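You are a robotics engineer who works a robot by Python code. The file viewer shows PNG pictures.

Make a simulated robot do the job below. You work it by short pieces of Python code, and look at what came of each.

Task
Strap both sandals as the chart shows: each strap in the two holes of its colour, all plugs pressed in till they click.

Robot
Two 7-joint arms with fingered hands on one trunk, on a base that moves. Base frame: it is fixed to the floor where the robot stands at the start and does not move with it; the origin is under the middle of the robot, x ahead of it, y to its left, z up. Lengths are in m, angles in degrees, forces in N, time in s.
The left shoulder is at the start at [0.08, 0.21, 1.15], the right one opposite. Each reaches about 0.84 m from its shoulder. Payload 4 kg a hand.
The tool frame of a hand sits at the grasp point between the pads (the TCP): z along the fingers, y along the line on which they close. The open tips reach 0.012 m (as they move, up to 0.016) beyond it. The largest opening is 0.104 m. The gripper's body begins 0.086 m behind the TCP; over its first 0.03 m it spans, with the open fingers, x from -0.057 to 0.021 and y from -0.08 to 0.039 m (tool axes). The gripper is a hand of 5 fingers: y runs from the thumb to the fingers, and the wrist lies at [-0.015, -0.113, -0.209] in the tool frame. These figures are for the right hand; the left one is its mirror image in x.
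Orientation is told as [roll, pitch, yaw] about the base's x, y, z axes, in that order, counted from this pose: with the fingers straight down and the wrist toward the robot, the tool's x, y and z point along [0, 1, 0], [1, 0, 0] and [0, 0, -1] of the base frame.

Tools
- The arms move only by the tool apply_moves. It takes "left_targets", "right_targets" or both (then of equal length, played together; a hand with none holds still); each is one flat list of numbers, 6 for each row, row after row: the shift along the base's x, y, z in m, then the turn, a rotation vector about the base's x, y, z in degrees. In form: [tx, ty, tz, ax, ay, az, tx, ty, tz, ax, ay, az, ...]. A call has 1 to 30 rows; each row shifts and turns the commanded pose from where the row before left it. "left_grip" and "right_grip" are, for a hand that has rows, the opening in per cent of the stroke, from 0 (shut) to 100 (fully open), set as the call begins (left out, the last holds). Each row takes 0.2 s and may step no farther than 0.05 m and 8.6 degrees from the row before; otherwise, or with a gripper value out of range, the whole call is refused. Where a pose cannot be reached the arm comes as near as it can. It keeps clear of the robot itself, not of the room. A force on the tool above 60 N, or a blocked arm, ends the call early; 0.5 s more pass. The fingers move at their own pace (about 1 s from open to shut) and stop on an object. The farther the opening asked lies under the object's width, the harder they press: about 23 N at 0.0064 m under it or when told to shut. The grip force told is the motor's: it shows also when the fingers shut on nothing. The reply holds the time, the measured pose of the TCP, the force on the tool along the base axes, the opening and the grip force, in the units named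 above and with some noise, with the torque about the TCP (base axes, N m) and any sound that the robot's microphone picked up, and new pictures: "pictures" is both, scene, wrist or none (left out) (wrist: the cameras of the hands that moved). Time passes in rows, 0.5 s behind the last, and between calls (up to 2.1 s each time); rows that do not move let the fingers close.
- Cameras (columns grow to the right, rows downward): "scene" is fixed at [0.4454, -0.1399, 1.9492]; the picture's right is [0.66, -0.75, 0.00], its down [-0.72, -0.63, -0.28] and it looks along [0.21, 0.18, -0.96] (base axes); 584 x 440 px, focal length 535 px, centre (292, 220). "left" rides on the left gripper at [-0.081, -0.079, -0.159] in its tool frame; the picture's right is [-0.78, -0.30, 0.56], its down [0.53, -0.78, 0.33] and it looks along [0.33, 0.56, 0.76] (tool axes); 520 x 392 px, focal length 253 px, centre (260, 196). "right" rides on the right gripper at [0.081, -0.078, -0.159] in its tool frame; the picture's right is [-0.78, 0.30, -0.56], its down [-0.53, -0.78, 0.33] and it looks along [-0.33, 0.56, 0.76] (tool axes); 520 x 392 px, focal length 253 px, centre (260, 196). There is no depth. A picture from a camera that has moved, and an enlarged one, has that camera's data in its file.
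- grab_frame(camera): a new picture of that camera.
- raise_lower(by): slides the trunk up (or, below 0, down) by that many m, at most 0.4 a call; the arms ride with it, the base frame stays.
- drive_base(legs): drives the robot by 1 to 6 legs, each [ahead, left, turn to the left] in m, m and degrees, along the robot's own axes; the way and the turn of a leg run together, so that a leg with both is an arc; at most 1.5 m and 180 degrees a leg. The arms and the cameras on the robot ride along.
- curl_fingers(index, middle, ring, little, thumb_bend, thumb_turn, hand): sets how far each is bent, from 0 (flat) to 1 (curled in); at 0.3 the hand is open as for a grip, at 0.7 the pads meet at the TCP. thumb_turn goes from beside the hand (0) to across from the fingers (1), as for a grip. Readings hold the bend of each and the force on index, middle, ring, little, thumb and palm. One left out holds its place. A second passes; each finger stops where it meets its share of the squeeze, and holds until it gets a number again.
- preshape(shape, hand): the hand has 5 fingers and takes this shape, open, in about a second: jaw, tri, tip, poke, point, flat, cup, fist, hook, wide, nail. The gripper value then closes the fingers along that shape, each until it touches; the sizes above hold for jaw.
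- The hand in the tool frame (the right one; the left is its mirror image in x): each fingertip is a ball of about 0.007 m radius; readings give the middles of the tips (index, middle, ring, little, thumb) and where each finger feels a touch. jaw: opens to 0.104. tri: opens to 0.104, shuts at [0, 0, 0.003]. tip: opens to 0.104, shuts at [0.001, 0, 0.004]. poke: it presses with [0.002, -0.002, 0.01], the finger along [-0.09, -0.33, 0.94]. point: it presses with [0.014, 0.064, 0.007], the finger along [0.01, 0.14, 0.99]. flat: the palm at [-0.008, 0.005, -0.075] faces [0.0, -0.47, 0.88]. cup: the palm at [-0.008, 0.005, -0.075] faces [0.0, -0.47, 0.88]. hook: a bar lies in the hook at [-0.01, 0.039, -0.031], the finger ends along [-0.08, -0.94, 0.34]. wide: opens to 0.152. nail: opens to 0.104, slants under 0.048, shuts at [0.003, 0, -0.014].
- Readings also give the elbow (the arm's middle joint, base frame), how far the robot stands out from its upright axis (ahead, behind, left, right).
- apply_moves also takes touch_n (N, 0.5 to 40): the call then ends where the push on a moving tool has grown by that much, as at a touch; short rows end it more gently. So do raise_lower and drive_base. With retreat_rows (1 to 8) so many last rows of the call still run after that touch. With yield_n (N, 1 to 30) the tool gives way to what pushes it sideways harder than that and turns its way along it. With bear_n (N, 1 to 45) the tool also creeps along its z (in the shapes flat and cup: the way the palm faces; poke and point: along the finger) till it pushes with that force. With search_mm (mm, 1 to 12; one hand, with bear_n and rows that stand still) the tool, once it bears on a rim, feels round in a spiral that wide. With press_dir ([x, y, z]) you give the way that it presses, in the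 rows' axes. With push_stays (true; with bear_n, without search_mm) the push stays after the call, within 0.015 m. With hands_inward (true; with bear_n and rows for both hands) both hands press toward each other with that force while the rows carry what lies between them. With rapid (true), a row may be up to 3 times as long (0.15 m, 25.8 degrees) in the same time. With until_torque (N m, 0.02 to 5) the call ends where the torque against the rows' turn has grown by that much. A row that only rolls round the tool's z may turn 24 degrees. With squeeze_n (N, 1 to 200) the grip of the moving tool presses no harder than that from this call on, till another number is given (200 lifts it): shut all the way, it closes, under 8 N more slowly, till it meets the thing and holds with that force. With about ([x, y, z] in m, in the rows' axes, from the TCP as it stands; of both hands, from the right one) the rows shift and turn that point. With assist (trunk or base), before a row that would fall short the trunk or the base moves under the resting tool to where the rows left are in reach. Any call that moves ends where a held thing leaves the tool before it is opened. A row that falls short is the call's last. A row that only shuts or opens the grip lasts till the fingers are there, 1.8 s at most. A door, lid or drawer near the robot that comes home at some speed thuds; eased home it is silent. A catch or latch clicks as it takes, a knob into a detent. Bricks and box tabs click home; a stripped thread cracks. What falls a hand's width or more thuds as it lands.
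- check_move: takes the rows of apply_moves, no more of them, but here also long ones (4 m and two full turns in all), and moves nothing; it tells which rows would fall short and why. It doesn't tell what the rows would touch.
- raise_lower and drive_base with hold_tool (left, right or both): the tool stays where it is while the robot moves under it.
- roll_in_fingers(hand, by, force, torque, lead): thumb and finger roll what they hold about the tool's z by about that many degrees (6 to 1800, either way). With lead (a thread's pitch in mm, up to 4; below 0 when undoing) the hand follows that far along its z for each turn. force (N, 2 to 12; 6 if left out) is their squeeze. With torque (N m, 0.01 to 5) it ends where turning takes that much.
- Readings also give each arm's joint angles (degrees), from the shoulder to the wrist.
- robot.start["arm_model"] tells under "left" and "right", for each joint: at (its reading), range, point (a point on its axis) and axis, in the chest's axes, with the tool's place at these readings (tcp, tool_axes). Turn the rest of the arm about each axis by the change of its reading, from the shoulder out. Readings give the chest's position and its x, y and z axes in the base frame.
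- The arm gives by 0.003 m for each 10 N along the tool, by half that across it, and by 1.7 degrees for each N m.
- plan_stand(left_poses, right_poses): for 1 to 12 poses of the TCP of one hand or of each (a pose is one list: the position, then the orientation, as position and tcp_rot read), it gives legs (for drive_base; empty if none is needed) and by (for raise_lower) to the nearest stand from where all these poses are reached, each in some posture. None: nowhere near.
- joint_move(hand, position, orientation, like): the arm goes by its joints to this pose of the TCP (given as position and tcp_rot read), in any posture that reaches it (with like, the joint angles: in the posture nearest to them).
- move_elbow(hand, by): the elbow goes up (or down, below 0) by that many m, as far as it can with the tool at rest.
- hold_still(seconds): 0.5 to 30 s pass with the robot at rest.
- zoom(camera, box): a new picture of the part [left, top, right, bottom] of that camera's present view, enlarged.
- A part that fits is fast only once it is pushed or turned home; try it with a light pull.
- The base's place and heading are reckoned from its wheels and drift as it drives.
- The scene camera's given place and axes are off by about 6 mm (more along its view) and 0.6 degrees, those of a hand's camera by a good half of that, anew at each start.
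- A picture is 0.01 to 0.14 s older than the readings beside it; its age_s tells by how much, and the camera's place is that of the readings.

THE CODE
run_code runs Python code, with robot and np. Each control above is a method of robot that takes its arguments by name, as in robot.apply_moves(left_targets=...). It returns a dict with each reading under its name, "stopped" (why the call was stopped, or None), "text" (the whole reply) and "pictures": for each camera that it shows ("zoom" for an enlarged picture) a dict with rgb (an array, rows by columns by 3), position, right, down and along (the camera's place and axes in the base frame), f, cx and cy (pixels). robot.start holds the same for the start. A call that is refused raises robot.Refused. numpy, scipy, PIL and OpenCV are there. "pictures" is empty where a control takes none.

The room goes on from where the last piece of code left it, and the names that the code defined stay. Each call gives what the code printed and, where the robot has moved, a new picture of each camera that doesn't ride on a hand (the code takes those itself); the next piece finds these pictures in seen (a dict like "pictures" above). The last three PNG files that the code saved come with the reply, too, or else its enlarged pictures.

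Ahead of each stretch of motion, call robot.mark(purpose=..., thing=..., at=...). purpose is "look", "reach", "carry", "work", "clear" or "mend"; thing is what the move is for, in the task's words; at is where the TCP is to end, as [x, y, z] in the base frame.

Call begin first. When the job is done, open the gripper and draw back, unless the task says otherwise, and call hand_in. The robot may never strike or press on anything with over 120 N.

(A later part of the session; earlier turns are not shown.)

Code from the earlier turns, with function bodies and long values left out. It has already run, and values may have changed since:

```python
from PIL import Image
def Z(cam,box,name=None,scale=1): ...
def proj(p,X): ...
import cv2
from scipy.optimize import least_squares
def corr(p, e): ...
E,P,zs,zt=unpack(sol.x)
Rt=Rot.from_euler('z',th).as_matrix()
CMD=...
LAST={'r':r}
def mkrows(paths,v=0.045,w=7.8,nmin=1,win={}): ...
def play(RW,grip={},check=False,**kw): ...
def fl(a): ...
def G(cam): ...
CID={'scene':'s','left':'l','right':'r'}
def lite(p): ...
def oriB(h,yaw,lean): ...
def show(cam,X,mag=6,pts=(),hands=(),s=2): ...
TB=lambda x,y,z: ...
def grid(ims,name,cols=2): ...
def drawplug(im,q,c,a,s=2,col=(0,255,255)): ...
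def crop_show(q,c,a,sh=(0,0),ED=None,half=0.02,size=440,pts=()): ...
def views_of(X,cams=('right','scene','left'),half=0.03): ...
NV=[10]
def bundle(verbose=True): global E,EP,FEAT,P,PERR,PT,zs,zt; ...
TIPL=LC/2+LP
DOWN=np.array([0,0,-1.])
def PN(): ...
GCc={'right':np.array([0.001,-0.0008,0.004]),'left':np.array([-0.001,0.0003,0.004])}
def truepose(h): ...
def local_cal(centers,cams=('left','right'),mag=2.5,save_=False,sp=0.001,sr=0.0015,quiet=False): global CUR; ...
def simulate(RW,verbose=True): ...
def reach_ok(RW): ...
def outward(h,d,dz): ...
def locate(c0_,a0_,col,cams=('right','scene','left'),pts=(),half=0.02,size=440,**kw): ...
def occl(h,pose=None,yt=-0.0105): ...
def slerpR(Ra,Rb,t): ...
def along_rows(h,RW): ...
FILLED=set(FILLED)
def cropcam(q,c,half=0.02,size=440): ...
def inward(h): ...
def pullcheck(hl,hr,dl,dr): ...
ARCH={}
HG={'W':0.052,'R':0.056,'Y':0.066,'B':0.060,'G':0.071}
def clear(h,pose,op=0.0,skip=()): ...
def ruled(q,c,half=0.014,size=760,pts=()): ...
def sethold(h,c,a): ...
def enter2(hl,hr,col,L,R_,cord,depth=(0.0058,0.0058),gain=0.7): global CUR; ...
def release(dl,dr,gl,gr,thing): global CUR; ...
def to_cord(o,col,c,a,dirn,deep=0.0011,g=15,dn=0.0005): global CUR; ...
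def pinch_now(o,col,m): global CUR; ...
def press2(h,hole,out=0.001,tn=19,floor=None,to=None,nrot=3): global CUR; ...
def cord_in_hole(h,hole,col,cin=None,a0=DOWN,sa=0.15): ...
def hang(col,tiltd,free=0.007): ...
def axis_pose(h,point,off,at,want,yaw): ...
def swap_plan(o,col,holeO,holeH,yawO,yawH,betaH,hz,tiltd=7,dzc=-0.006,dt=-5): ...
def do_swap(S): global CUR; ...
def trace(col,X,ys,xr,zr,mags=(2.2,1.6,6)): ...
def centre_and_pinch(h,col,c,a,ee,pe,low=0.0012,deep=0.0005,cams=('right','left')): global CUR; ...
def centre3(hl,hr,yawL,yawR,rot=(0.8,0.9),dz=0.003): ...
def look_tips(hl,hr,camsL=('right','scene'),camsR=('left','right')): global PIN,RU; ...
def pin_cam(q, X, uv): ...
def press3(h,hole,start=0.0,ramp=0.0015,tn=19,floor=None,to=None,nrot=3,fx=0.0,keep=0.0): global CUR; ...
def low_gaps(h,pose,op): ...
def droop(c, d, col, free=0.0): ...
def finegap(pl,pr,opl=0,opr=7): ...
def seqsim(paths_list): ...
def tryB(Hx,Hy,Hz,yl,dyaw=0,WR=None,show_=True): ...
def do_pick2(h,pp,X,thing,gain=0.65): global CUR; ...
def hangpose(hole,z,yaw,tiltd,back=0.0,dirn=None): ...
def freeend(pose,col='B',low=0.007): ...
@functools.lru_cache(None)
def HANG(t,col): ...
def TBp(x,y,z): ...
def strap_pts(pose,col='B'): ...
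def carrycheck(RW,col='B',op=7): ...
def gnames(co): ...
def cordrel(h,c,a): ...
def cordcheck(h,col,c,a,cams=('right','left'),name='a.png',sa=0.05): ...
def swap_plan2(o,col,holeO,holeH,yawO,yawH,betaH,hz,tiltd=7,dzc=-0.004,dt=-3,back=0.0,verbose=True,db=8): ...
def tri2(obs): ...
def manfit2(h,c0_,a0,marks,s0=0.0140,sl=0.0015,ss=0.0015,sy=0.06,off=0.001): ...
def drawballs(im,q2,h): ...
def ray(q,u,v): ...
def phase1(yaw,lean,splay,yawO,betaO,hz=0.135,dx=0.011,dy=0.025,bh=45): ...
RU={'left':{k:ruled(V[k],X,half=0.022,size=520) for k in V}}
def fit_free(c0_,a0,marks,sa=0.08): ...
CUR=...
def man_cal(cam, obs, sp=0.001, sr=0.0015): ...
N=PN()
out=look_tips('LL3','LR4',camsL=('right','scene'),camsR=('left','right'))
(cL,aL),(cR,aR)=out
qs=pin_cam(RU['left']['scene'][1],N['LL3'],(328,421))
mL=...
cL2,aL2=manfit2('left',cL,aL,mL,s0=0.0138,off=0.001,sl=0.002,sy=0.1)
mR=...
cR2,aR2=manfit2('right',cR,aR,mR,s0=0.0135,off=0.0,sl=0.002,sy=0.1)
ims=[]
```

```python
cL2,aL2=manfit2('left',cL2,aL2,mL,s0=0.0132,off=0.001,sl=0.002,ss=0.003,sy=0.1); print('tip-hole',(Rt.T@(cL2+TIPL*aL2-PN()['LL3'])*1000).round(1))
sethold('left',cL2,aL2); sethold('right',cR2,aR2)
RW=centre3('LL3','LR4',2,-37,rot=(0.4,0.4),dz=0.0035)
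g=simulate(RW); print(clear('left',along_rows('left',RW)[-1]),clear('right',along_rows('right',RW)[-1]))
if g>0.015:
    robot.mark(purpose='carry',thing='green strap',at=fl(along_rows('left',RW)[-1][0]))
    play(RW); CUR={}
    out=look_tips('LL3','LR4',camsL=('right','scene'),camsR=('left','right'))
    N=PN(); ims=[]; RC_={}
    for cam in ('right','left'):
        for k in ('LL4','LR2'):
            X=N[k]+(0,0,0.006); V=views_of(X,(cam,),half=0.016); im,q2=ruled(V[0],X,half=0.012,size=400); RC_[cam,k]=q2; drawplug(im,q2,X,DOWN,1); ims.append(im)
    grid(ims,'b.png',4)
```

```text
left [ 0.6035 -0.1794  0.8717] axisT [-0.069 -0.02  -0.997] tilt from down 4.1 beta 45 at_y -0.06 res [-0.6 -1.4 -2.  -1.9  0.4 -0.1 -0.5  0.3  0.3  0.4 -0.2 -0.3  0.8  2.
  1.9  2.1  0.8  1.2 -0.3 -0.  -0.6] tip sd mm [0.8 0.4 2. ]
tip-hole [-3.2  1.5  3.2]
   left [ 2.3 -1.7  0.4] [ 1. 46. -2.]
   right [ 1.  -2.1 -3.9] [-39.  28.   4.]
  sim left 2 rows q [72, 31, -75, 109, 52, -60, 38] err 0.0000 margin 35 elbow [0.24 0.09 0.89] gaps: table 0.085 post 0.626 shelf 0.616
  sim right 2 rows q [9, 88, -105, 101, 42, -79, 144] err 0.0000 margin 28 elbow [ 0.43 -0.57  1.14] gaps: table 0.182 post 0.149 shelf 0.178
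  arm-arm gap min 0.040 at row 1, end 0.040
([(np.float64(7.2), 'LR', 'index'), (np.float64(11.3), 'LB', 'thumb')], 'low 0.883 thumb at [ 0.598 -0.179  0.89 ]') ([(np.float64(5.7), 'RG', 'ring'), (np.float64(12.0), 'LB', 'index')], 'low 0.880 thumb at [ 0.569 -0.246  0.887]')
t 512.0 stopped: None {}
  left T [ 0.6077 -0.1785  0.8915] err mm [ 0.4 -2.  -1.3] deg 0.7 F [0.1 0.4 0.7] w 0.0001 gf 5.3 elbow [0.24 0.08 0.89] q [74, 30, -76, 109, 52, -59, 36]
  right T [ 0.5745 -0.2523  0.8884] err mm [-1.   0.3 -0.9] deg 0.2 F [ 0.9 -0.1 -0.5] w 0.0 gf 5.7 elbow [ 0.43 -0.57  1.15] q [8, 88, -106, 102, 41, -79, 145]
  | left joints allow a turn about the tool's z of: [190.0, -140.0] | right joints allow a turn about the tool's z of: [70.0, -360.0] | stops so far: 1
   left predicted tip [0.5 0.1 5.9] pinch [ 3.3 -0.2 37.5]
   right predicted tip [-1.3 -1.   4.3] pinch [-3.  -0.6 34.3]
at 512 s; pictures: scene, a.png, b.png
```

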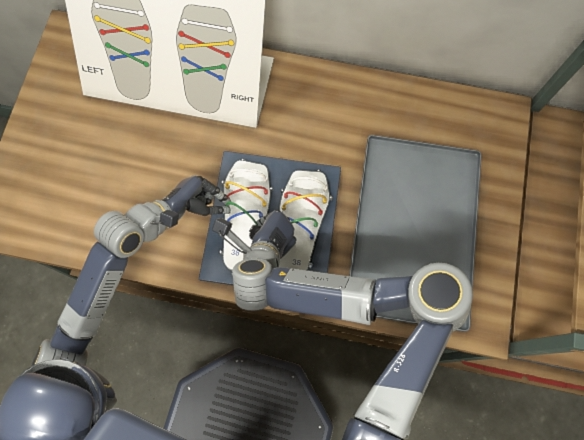

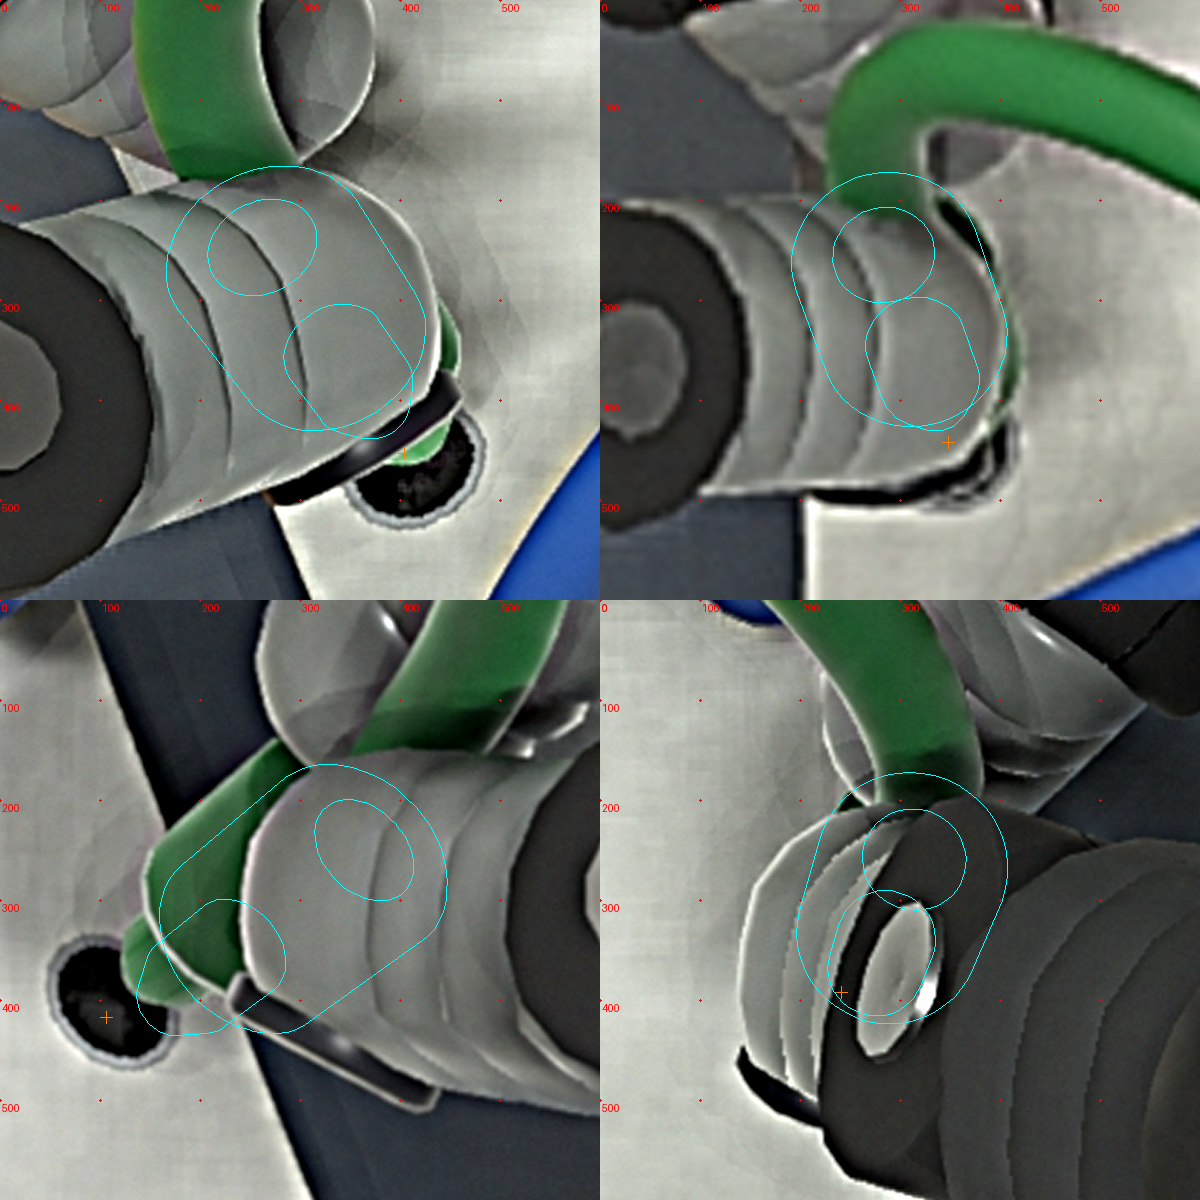

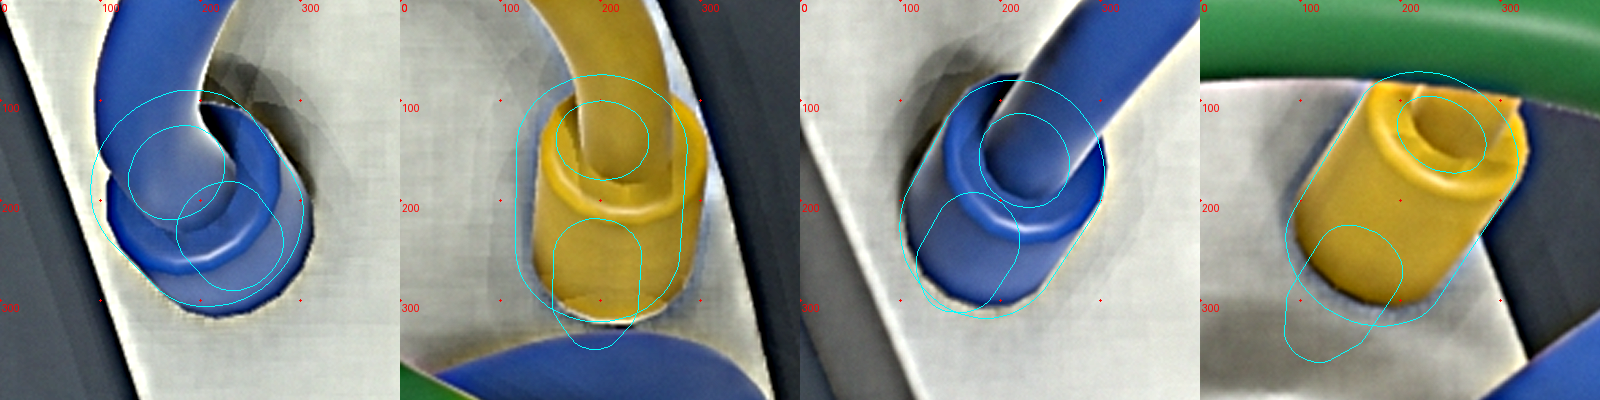

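```python
(cL,aL),(cR,aR)=out
qr=pin_cam(RU['left']['right'][1],N['LL3'],(420,464)); ql=pin_cam(RU['right']['left'][1],N['LR4'],(112.5,400.5)); qs=RU['left']['scene'][1]
q0=RU['right']['right'][1]; qrr=pin_cam(q0,N['LR4'],proj(q0,N['LR4'])+np.array([17,9]))
man_cal('right',[(RU['left']['right'][1],N['LL3'],(420,464))]); man_cal('left',[(RU['right']['left'][1],N['LR4'],(112.5,400.5))])
mL=[(qr,dict(collar=[(440,300),(455,330),(460,365)],pin=[(450,420),(440,445),(420,462),(395,464)])),(qs,dict(collar=[(340,195),(370,215),(393,262),(415,315),(424,365),(412,410)]))]
cL2,aL2=manfit2('left',cL,aL,mL,s0=0.0145,off=0.001,sl=0.002,ss=0.002,sy=0.1)
mR=[(ql,dict(collar=[(278,140),(215,187),(165,230),(144,270),(148,315),(175,360),(222,390)],pin=[(143,315),(123,340),(122,370),(145,397),(180,402)])),(qrr,dict(collar=[(238,208),(260,192)]))]
cR2,aR2=manfit2('right',cR,aR,mR,s0=0.0135,off=0.0,sl=0.002,sy=0.1)
for h,c_,a_,k in (('left',cL2,aL2,'LL3'),('right',cR2,aR2,'LR4')):
    tp,tR=truepose(h); print(h,'tip-hole',(Rt.T@(c_+TIPL*a_-PN()[k])*1000).round(1),'pinch',(Rt.T@(tp+tR@GCc[h]-PN()[k])*1000).round(1))
ims=[]
for im,q2,c_,a_ in ((RU['left']['right'][0],qr,cL2,aL2),(RU['left']['scene'][0],qs,cL2,aL2),(RU['right']['left'][0],ql,cR2,aR2),(RU['right']['right'][0],qrr,cR2,aR2)):
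    im=im.copy(); drawplug(im,q2,c_,a_,1); ims.append(im)
grid(ims,'a.png',2)
```

```text
man corr right [-0.7 -0.6 -0.1] [-0.1 -0.1]
   man corr left [-0.3  0.8 -0.2] [-0.1  0.2]
   left [ 0.6059 -0.1817  0.874 ] axisT [-0.055 -0.018 -0.998] tilt from down 3.3 beta 45 at_y -0.08 res [-0.5 -1.  -0.8  0.4 -0.6 -0.3  0.3  0.5  0.2 -0.7  0.5  0.7  2.   0.5
  0.8  0.2 -0.  -0.8] tip sd mm [0.7 0.3 1.7]
   right [ 0.5771 -0.2495  0.872 ] axisT [ 0.037  0.032 -0.999] tilt from down 2.8 beta 26 at_y 0.07 res [-0.   0.9  0.6  0.3  0.1 -0.1 -0.6 -1.2  0.7 -0.2 -0.3  0.5  0.2 -1.3
  1.  -1.   0.4  0.   0.7] tip sd mm [0.2 0.5 0.7]
left tip-hole [-0.6 -0.9  5.4] pinch [ 2.7  0.2 37.1]
right tip-hole [ 0.1 -0.7  3.4] pinch [-2.3  0.  34.6]
at 512 s; pictures: a.png
```

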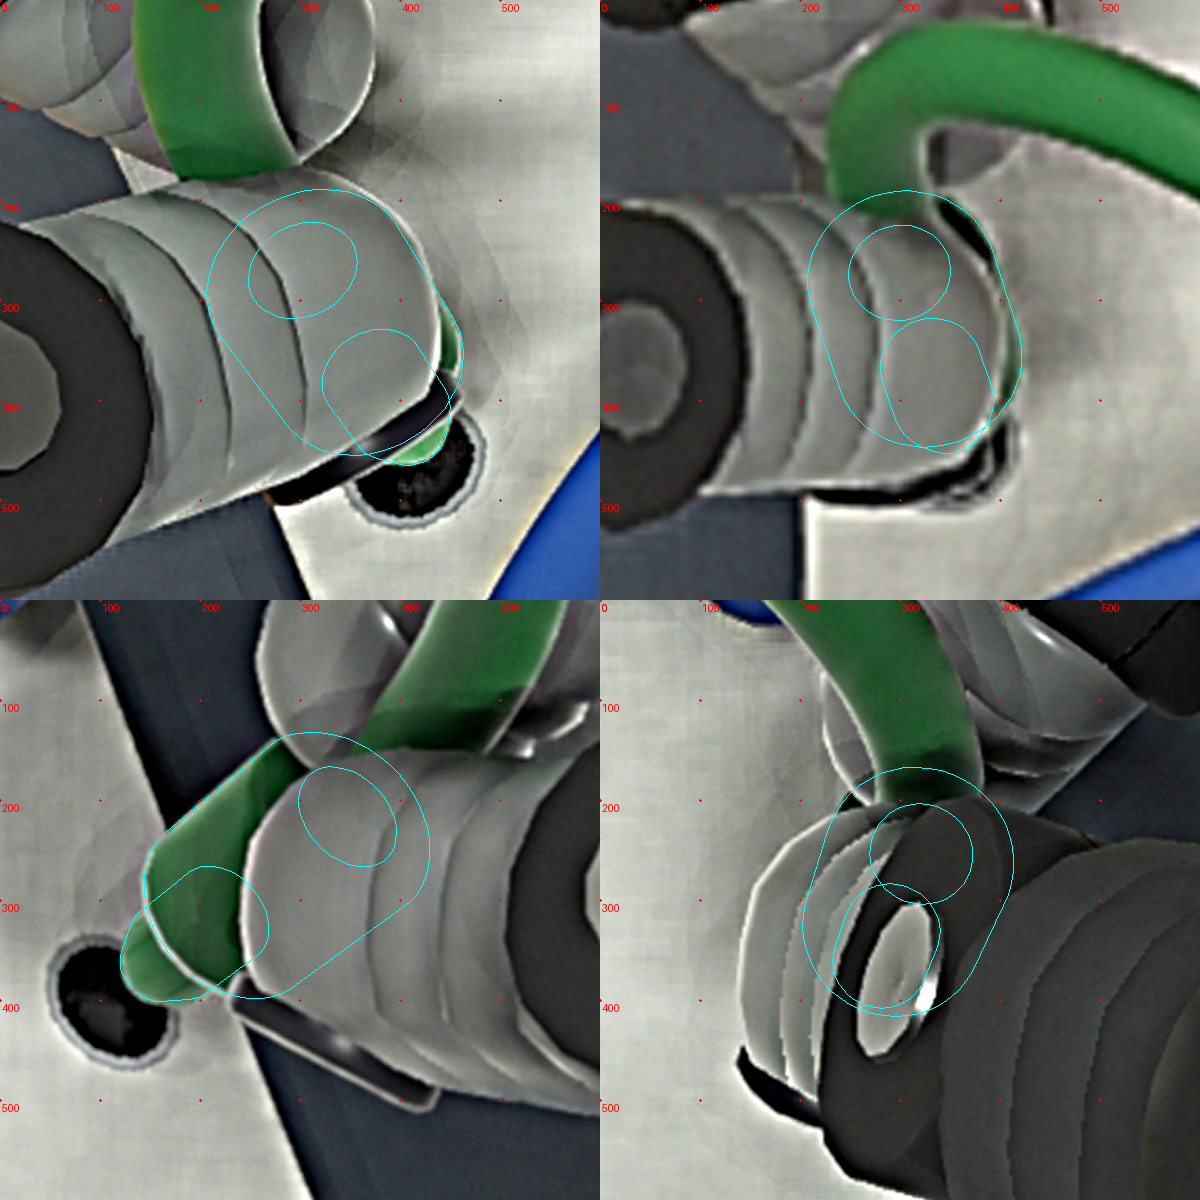

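```python
LM={}; LMX={k:PN()[k]+(0,0,0.006) for k in ('LL4','LR2')}
def lmcrop(cam,k):
    q=views_of(LMX[k],(cam,),half=0.018)[0]; return np.asarray(crop_show(q,LMX[k],None,half=0.013,size=390)).astype(np.float32),cropcam(q,LMX[k],0.013,390)
for cam in ('right','left'):
    for k in LMX: LM[cam,k]=lmcrop(cam,k)[0]
def lm_cal(cams=('left','right')):
    for cam in cams:
        CUR.pop(cam,None); obs=[]; sc_=[]
        for k in LMX:
            im,q2=lmcrop(cam,k); y0=150 if (cam,k)==('left','LR2') else 95; T_=LM[cam,k][y0:305,90:300]
            M=cv2.matchTemplate(im,T_,cv2.TM_CCOEFF_NORMED); j=np.unravel_index(M.argmax(),M.shape); sc_.append(round(float(M.max()),2))
            if M.max()>0.8: obs.append((q2,LMX[k],proj(q2,LMX[k])+np.array([j[1]-90,j[0]-y0])))
        print('   landmarks',cam,sc_,end='')
        if obs: man_cal(cam,obs)
_local_cal0=local_cal
def local_cal(*a,**k):
    global CUR
    CUR={}; lm_cal()
sethold('left',cL2,aL2); sethold('right',cR2,aR2)
enter2('LL3','LR4','G',(aL2,TB(-0.0006,-0.0009,0.0050)),(aR2,TB(0.0001,-0.0007,0.0034)),'both',depth=(0.0052,0.0054))
```

```text
t 513.7 stopped: None {}
  left T [ 0.6066 -0.1782  0.8829] err mm [ 0.2 -2.1  0.3] deg 0.5 F [-0.2  0.   3.6] w 0.0001 gf 5.7 elbow [0.23 0.08 0.89] q [75, 28, -76, 108, 52, -59, 34]
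  right T [ 0.5748 -0.253   0.8812] err mm [-1.3 -1.6  0.7] deg 0.2 F [-0.7 -0.3  3.2] w 0.0 gf 6.3 elbow [ 0.43 -0.57  1.14] q [8, 87, -106, 101, 40, -79, 145]
  | left joints allow a turn about the tool's z of: [190.0, -140.0] | right joints allow a turn about the tool's z of: [70.0, -360.0] | stops so far: 1
   landmarks left [0.99, 0.37]   man corr left [-0.9 -0.7  0.3] [-0.2 -0.1]
   landmarks right [0.98, 0.98]   man corr right [ 0.3  0.3 -0.1] [-0.2 -0.   0.2  0.1]
   idx [-1.6  7.6  4.4] thumb [ 0.5 -9.2  3.8] forces [0.0, 0.0, 0.1, 0.1, 0.1, 0.1] []
   idx [1.8 5.1 5.4] thumb [ 1.4 -9.3  4.2] forces [0.2, 0.0, 0.0, 0.0, 0.1, 0.1] []
   left pinch-hole [ 2.1  0.1 26.9] rigid tip [-1.1 -1.  -4.8]
   right pinch-hole [-1.2  0.1 27.2] rigid tip [ 1.3 -0.7 -4. ]
at 514 s; pictures: scene, a.png
```

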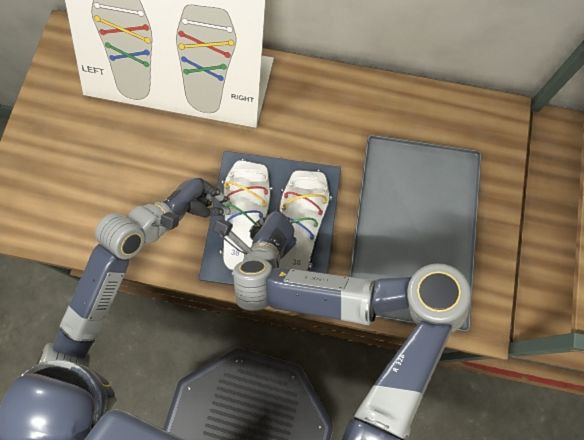

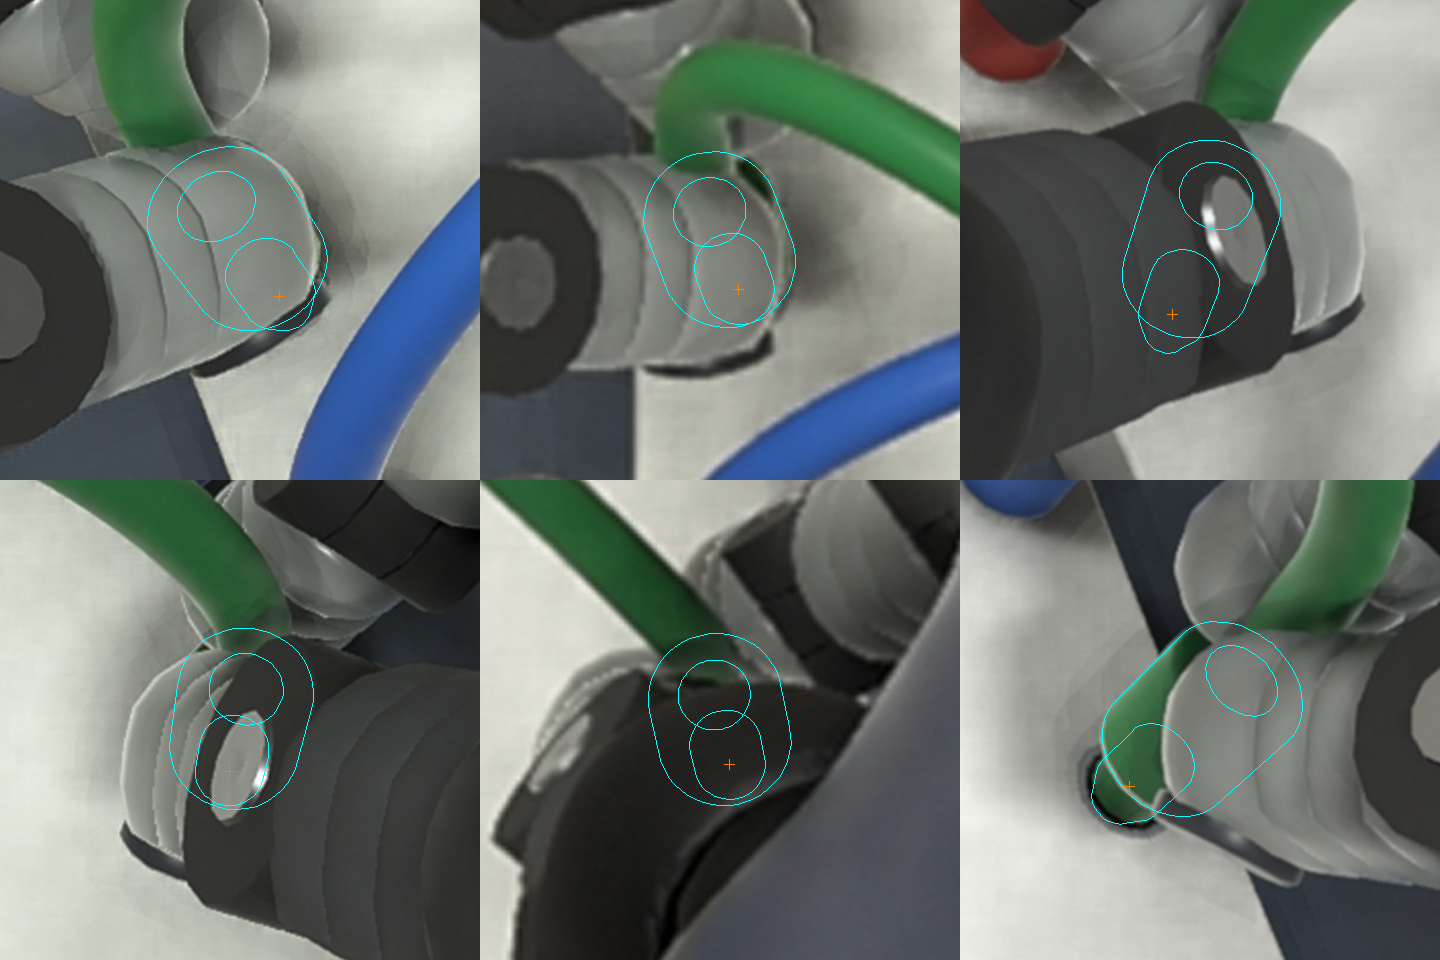

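```python
r=press3('left','LL3',start=0.0,ramp=0,keep=0.0009)
```

```text
pinch - hole [ 2.1  0.1 26.9] [ 0. 46. -2.]
t 515.5 stopped: None {'heard': 'snap'}
  left T [ 0.6062 -0.1782  0.8748] err mm [ 0.9 -1.9  4.8] deg 0.8 F [ 0.3  0.6 10.3] w 0.0001 gf 6.3 elbow [0.22 0.07 0.89] q [77, 27, -79, 107, 52, -57, 33]
  | left joints allow a turn about the tool's z of: [190.0, -140.0] | heard: snap | stops so far: 1
   idx [-0.9  4.8  3.8] thumb [ 0.5 -9.2  3.8] forces [0.1, 0.0, 0.0, 0.1, 0.5, 0.0] [('left_touch', [None, None, None, None, [0.004, -0.0068, 0.0083]])]
   landmarks left [0.97, 0.37]   man corr left [-1.1  1.9 -0.6] [-0.2  0.4]
   landmarks right [0.97, 0.97]   man corr right [ 0.2  0.3 -0.1] [-0.2 -0.1  0.3  0.2]
   pressed 12.6 mm; pinch - hole [ 0.6  0.4 20. ]
at 516 s; pictures: scene, a.png
```

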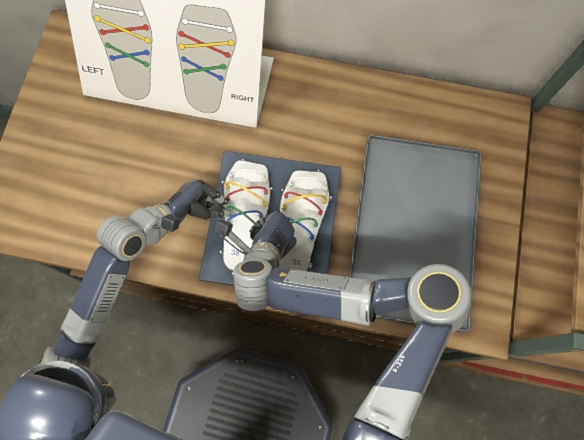

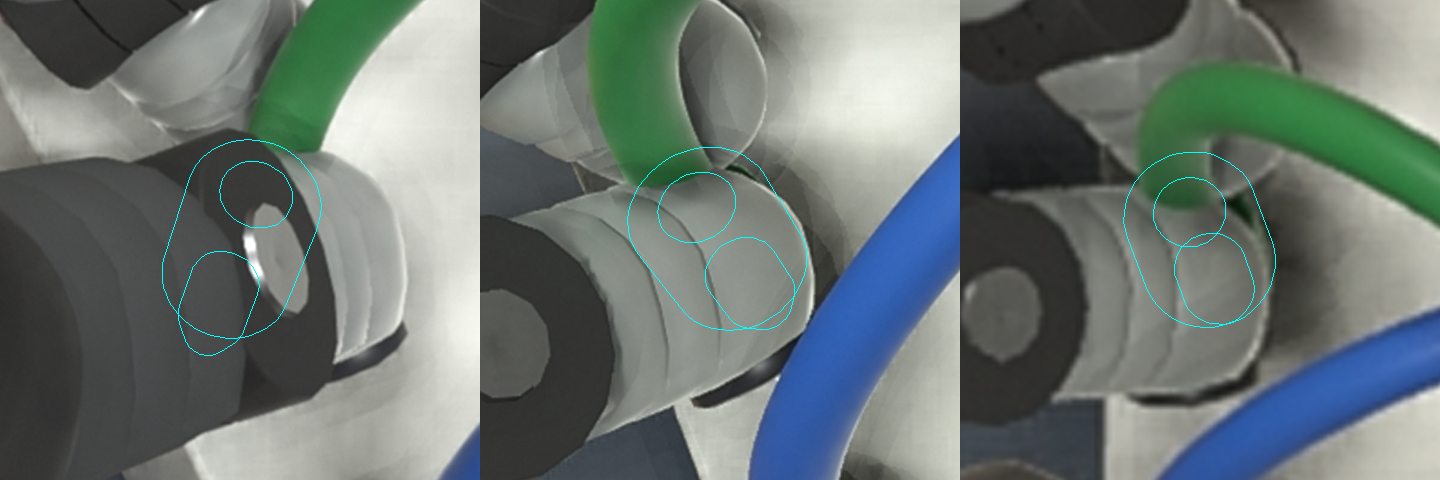

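```python
N=PN(); X=N['LR4']+(0,0,0.0127)
cc,aa,ims=locate(X,DOWN,'G',cams=('left','right'),sp=0.001,sa=0.06,occ=occl('right',None,-0.009+GCc['right'][1]),half=0.018,size=600)
grid(ims+[crop_show(q,X,DOWN,size=600,half=0.018) for q in views_of(X,('left',))],'b.png',3)
tp,tR=truepose('right'); d=Rt.T@(tp+tR@GCc['right']-N['LR4']); print((d*1000).round(1),'tip-hole',(Rt.T@(cc+TIPL*aa-N['LR4'])*1000).round(1),LAST['r']['right_contact_force'])
if aa[2]<-0.993 and np.linalg.norm(d[:2])<0.003:
    iw=Rt.T@inward('right'); st=-d[1]/iw[1]; kp=d[0]+iw[0]*st
    r=press3('right','LR4',start=st,ramp=0.0016,fx=-0.0002,keep=kp+0.0003,floor=0.0122)
```

```text
plug [ 0.5777 -0.2487  0.8651] axisT [ 0.027 -0.031 -0.999] tilt from down 2.3 score -8
[-1.6 -0.2 27. ] tip-hole [ 0.6 -0.9 -3.5] [0.6, -0.6, 3.3]
   pinch - hole [-1.6 -0.2 27. ] [-39.  28.   4.]
t 517.4 stopped: None {'heard': 'snap'}
  right T [ 0.5742 -0.2535  0.873 ] err mm [-1.1 -0.8  5.6] deg 0.6 F [ 0.4  0.8 13.2] w 0.0 gf 5.0 elbow [ 0.43 -0.57  1.13] q [8, 86, -107, 101, 38, -78, 146]
  | right joints allow a turn about the tool's z of: [80.0, -360.0] | heard: snap | stops so far: 1
   idx [1.8 5.1 5.4] thumb [-1.  -9.1  3.5] forces [2.7, 0.0, 0.0, 0.0, 1.0, 0.0] [('right_touch', [[0.0001, 0.004, 0.0085], None, None, None, [-0.0016, -0.0043, 0.0087]])]
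   landmarks left [0.97, 0.42]   man corr left [-1.1  2.  -0.6] [-0.2  0.4]
   landmarks right [0.93, 0.86]   man corr right [-0.1  0.4 -0.2] [-0.7 -0.5  0.7  0.6]
   pressed 13.2 mm; pinch - hole [-2.1 -0.7 18.3]
at 517 s; pictures: scene, b.png, a.png
```

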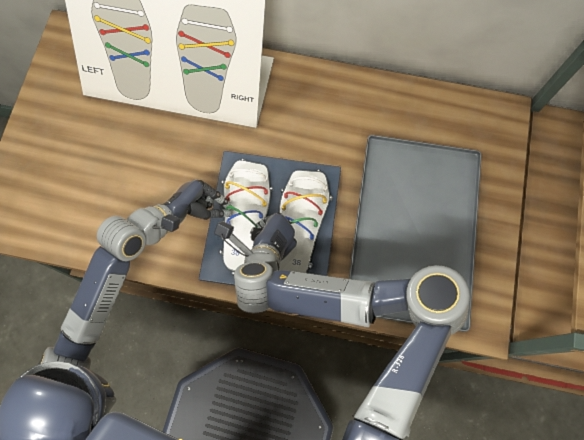

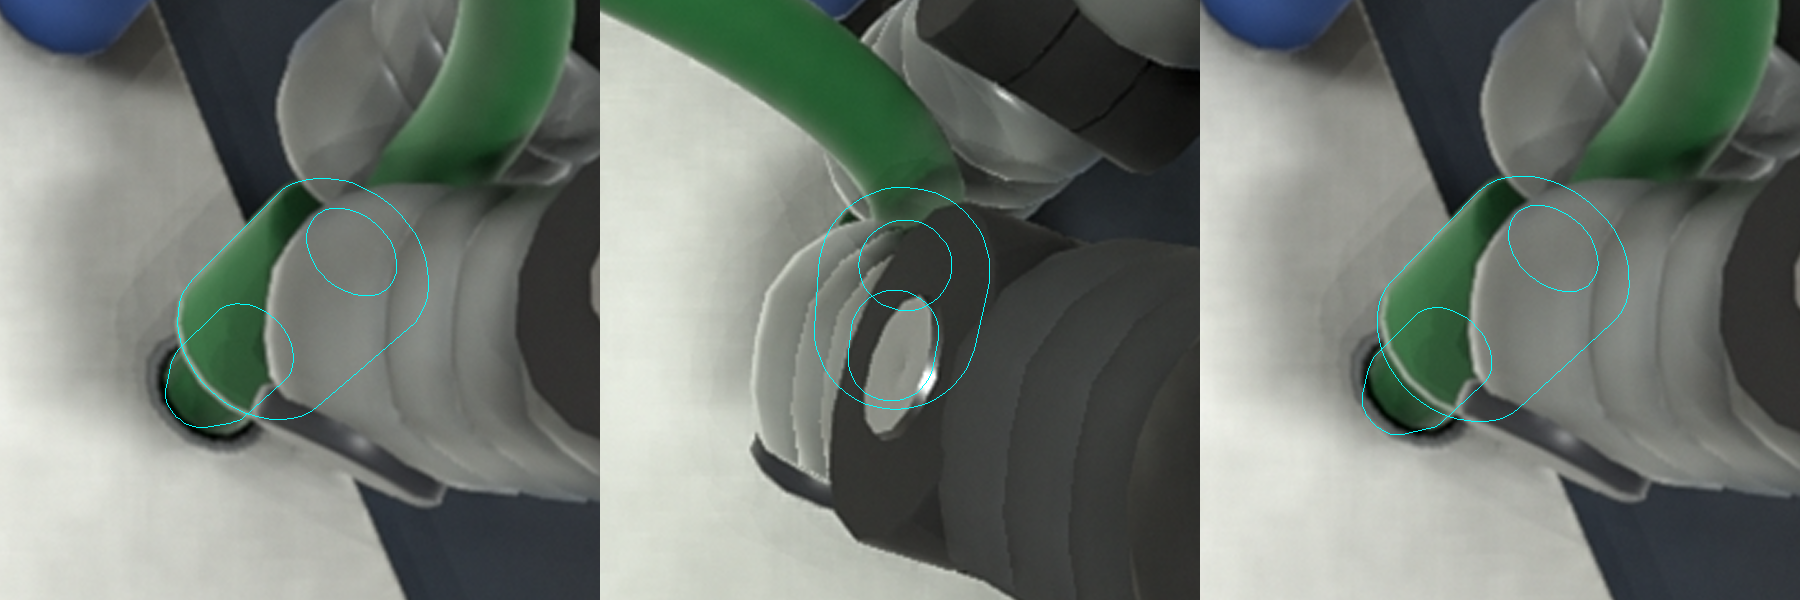

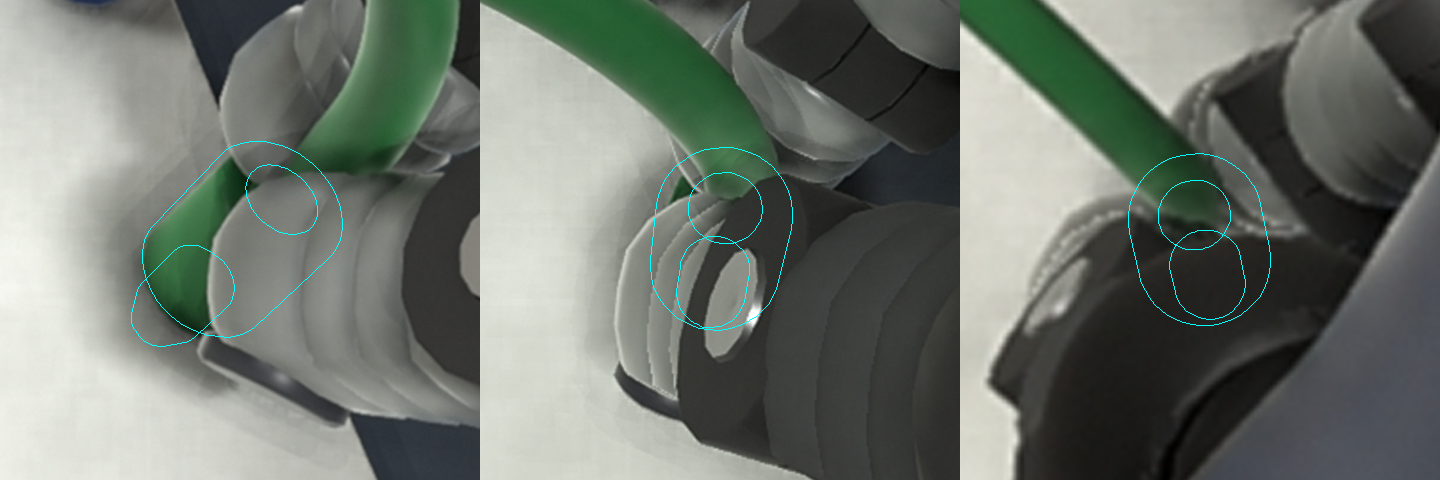

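```python
r=pullcheck('LL3','LR4',0.0108,0.0116)
```

```text
t 518.7 stopped: None {}
  left T [ 0.6049 -0.1772  0.8798] err mm [-0.3 -0.9 -1. ] deg 0.3 F [ 1.   0.8 -0.3] w 0.0001 gf 5.4 elbow [0.23 0.08 0.89] q [76, 28, -78, 108, 51, -58, 34]
  right T [ 0.5737 -0.2529  0.8778] err mm [-1.5 -0.2 -1.2] deg 0.3 F [ 0.7  0.9 -1.4] w 0.0 gf 2.8 elbow [ 0.43 -0.57  1.14] q [8, 86, -106, 101, 39, -79, 145]
  | left joints allow a turn about the tool's z of: [190.0, -140.0] | right joints allow a turn about the tool's z of: [70.0, -360.0] | stops so far: 1
   mean F [0.31, -0.57, -0.9] [-0.65, 0.88, -1.37]
   landmarks left [0.95, 0.37]   man corr left [-2.2  0.4 -0. ] [-0.4  0.1]
   landmarks right [0.92, 0.86]   man corr right [0.6 1.  1.6] [ 1.  -0.1 -0.9  0.3]
   left pinch-hole [ 0.2  1.4 24.2]
   right pinch-hole [-1.8 -0.2 22.8]
at 519 s; pictures: scene, a.png
```

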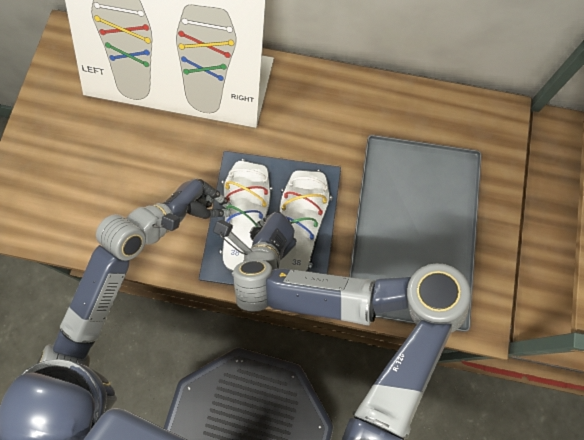

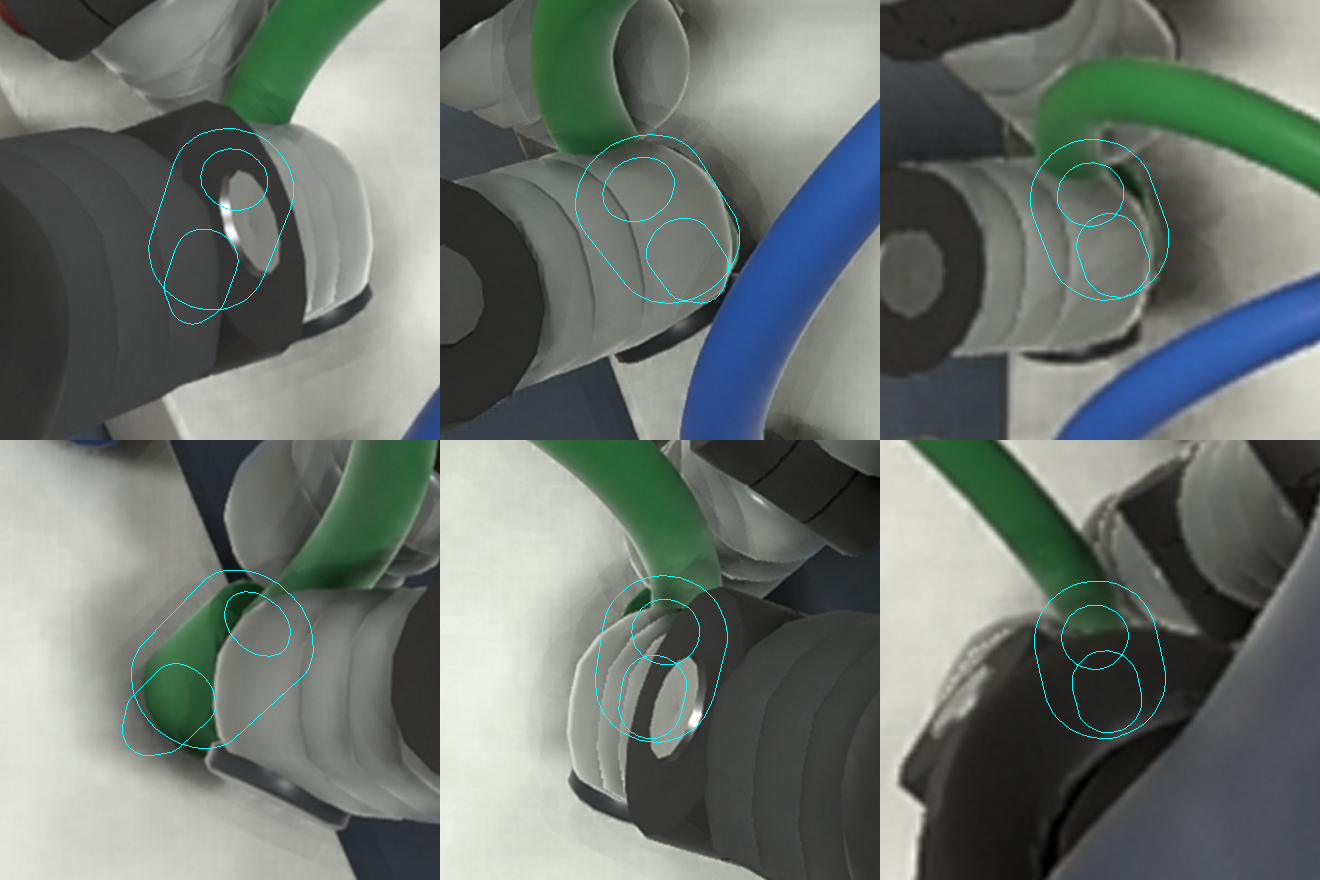

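```python
release(0.0012,0.0012,10,10,'green strap')
ARCH['LG']=('LL3','LR4',HG['G'])
EL=(TB(0.59,-0.055,1.02),oriB('left',0,32)); ER=(TB(0.59,-0.485,1.03),oriB('right',-5,25))
l1=outward('left',0.022,0.045); r1=outward('right',0.012,0.075)
RWa=mkrows({'left':[outward('left',0.008,0.014),l1],'right':[outward('right',0.006,0.016),r1]},v=0.03,w=7)
print(simulate(RWa),{h:[clear(h,p_,5,skip=('LG',))[0][0] for p_ in along_rows(h,RWa)] for h in RWa})
print({h:[clear(h,p_,5)[0][0][0] for p_ in along_rows(h,RWa)] for h in RWa})
keep_={h:list(v) for h,v in CMD.items()}; CMD['left']=list(l1); CMD['right']=list(r1)
RWb=mkrows({'left':[EL],'right':[(TB(0.565,-0.33,1.01),slerpR(r1[1],ER[1],0.35)),ER]},v=0.045,w=7.8)
print({h:[clear(h,p_,min(5+10*(i+1),40))[0][0][0] for i,p_ in enumerate(along_rows(h,RWb))] for h in RWb})
CMD.update(keep_); RWall={h:np.vstack([RWa[h],RWb[h]]) for h in RWa}; print(simulate(RWall),reach_ok(RWall))
```

```text
t 519.6 stopped: None {}
  left T [ 0.6053 -0.1794  0.8792] err mm [ 0.1 -3.1 -0.4] deg 0.3 F [ 0.7  0.1 -0.5] w 0.0139 gf 0.0 elbow [0.23 0.08 0.89] q [76, 28, -78, 108, 51, -58, 34]
  right T [ 0.5736 -0.2525  0.8774] err mm [-1.6  0.2 -0.4] deg 0.2 F [-0.5 -0.4 -0.1] w 0.0138 gf 0.1 elbow [ 0.43 -0.57  1.14] q [8, 86, -106, 101, 39, -79, 145]
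  | left joints allow a turn about the tool's z of: [190.0, -140.0] | right joints allow a turn about the tool's z of: [70.0, -360.0] | stops so far: 1
  sim left 4 rows q [73, 35, -72, 111, 56, -63, 39] err 0.0000 margin 33 elbow [0.25 0.11 0.9 ] gaps: table 0.083 post 0.626 shelf 0.617
  sim right 4 rows q [12, 95, -97, 106, 50, -84, 140] err 0.0000 margin 28 elbow [ 0.42 -0.59  1.18] gaps: table 0.183 post 0.148 shelf 0.178
  arm-arm gap min 0.044 at row 0, end 0.073
0.04404596919284148 {'left': [(np.float64(3.6), 'LR', 'index'), (np.float64(11.1), 'LR', 'index'), (np.float64(22.8), 'LR', 'index'), (np.float64(29.2), 'LR', 'index')], 'right': [(np.float64(7.8), 'RG', 'ring'), (np.float64(19.7), 'LB', 'index'), (np.float64(35.8), 'LB', 'index'), (np.float64(45.1), 'LB', 'index')]}
{'left': [np.float64(3.6), np.float64(9.6), np.float64(18.7), np.float64(24.0)], 'right': [np.float64(3.7), np.float64(11.6), np.float64(27.5), np.float64(36.4)]}
{'left': [np.float64(34.9), np.float64(50.7), np.float64(74.3), np.float64(100.0), np.float64(126.4), np.float64(147.1), np.float64(156.3)], 'right': [np.float64(47.3), np.float64(52.9), np.float64(73.9), np.float64(96.7), np.float64(122.7), np.float64(145.3), np.float64(156.3)]}
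  sim left 11 rows q [74, 61, -56, 110, 75, -82, 39] err 0.0000 margin 33 elbow [0.28 0.19 1.  ] gaps: table 0.083 post 0.626 shelf 0.617
  sim right 11 rows q [63, 97, -82, 102, 90, -53, 49] err 0.0000 margin 23 elbow [ 0.23 -0.76  1.19] gaps: table 0.183 post 0.089 shelf 0.124
  arm-arm gap min 0.044 at row 0, end 0.379
0.04404596919284148 True
at 520 s; pictures: scene
```

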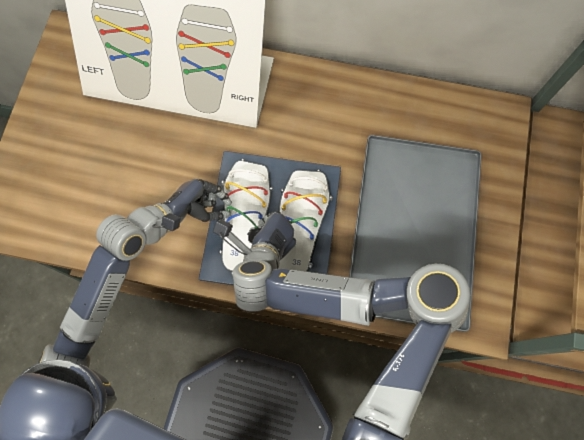

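```python
robot.mark(purpose='clear',thing='sandals',at=fl(EL[0]))
r=play(RWa)
if not r['stopped']: r=play(RWb,{'left':100,'right':100})
CUR={}
q,im=show('scene',TB(0.625,-0.275,0.87),3.4,[],s=1.5)
full=G('scene'); ch_=Z('scene',[70.,0.,290.,135.]); im2=Image.fromarray(np.asarray(ch_['rgb']).astype(np.uint8)); im2=im2.resize((int(im2.width*1.5),int(im2.height*1.5)),Image.BICUBIC)
W=Image.new('RGB',(im.width+im2.width,max(im.height,im2.height))); W.paste(im,(0,0)); W.paste(im2,(im.width,0)); W=W.resize((int(W.width*0.9),int(W.height*0.9)),Image.BICUBIC); W.save('a.png')
q,im=show('left',TB(0.63,-0.25,0.86),1.7,[],s=2.0); im.save('b.png')
q,im=show('right',TB(0.63,-0.30,0.86),1.7,[],s=2.0); im.save('c.png')
```

```text
t 521.0 stopped: None {}
  left T [ 0.6055 -0.157   0.9231] err mm [ 0.6  0.2 -0.8] deg 0.1 F [-0.1  0.7  0.7] w 0.0107 gf 0.1 elbow [0.24 0.1  0.9 ] q [74, 35, -72, 111, 57, -63, 39]
  right T [ 0.567  -0.2628  0.9527] err mm [-0.9 -3.1 -1.9] deg 0.2 F [0.8 0.9 0.2] w 0.0141 gf 0.0 elbow [ 0.42 -0.59  1.18] q [12, 95, -98, 106, 50, -84, 141]
  | left joints allow a turn about the tool's z of: [190.0, -140.0] | right joints allow a turn about the tool's z of: [60.0, -300.0] | stops so far: 1
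t 523.5 stopped: None {}
  left T [ 0.5893 -0.053   1.0181] err mm [-0.7  2.  -1.9] deg 0.3 F [-0.6 -0.2  0.7] w 0.0984 gf 0.1 elbow [0.28 0.19 0.99] q [75, 61, -56, 110, 75, -82, 39]
  right T [ 0.5891 -0.487   1.0292] err mm [-0.9 -2.  -0.8] deg 0.4 F [ 0.4  0.4 -0.2] w 0.0969 gf 0.1 elbow [ 0.23 -0.76  1.18] q [63, 96, -82, 103, 90, -54, 50]
  | left joints allow a turn about the tool's z of: [160.0, -120.0] | right joints allow a turn about the tool's z of: [10.0, -140.0] | stops so far: 1
at 525 s; pictures: scene, a.png, b.png, c.png
```

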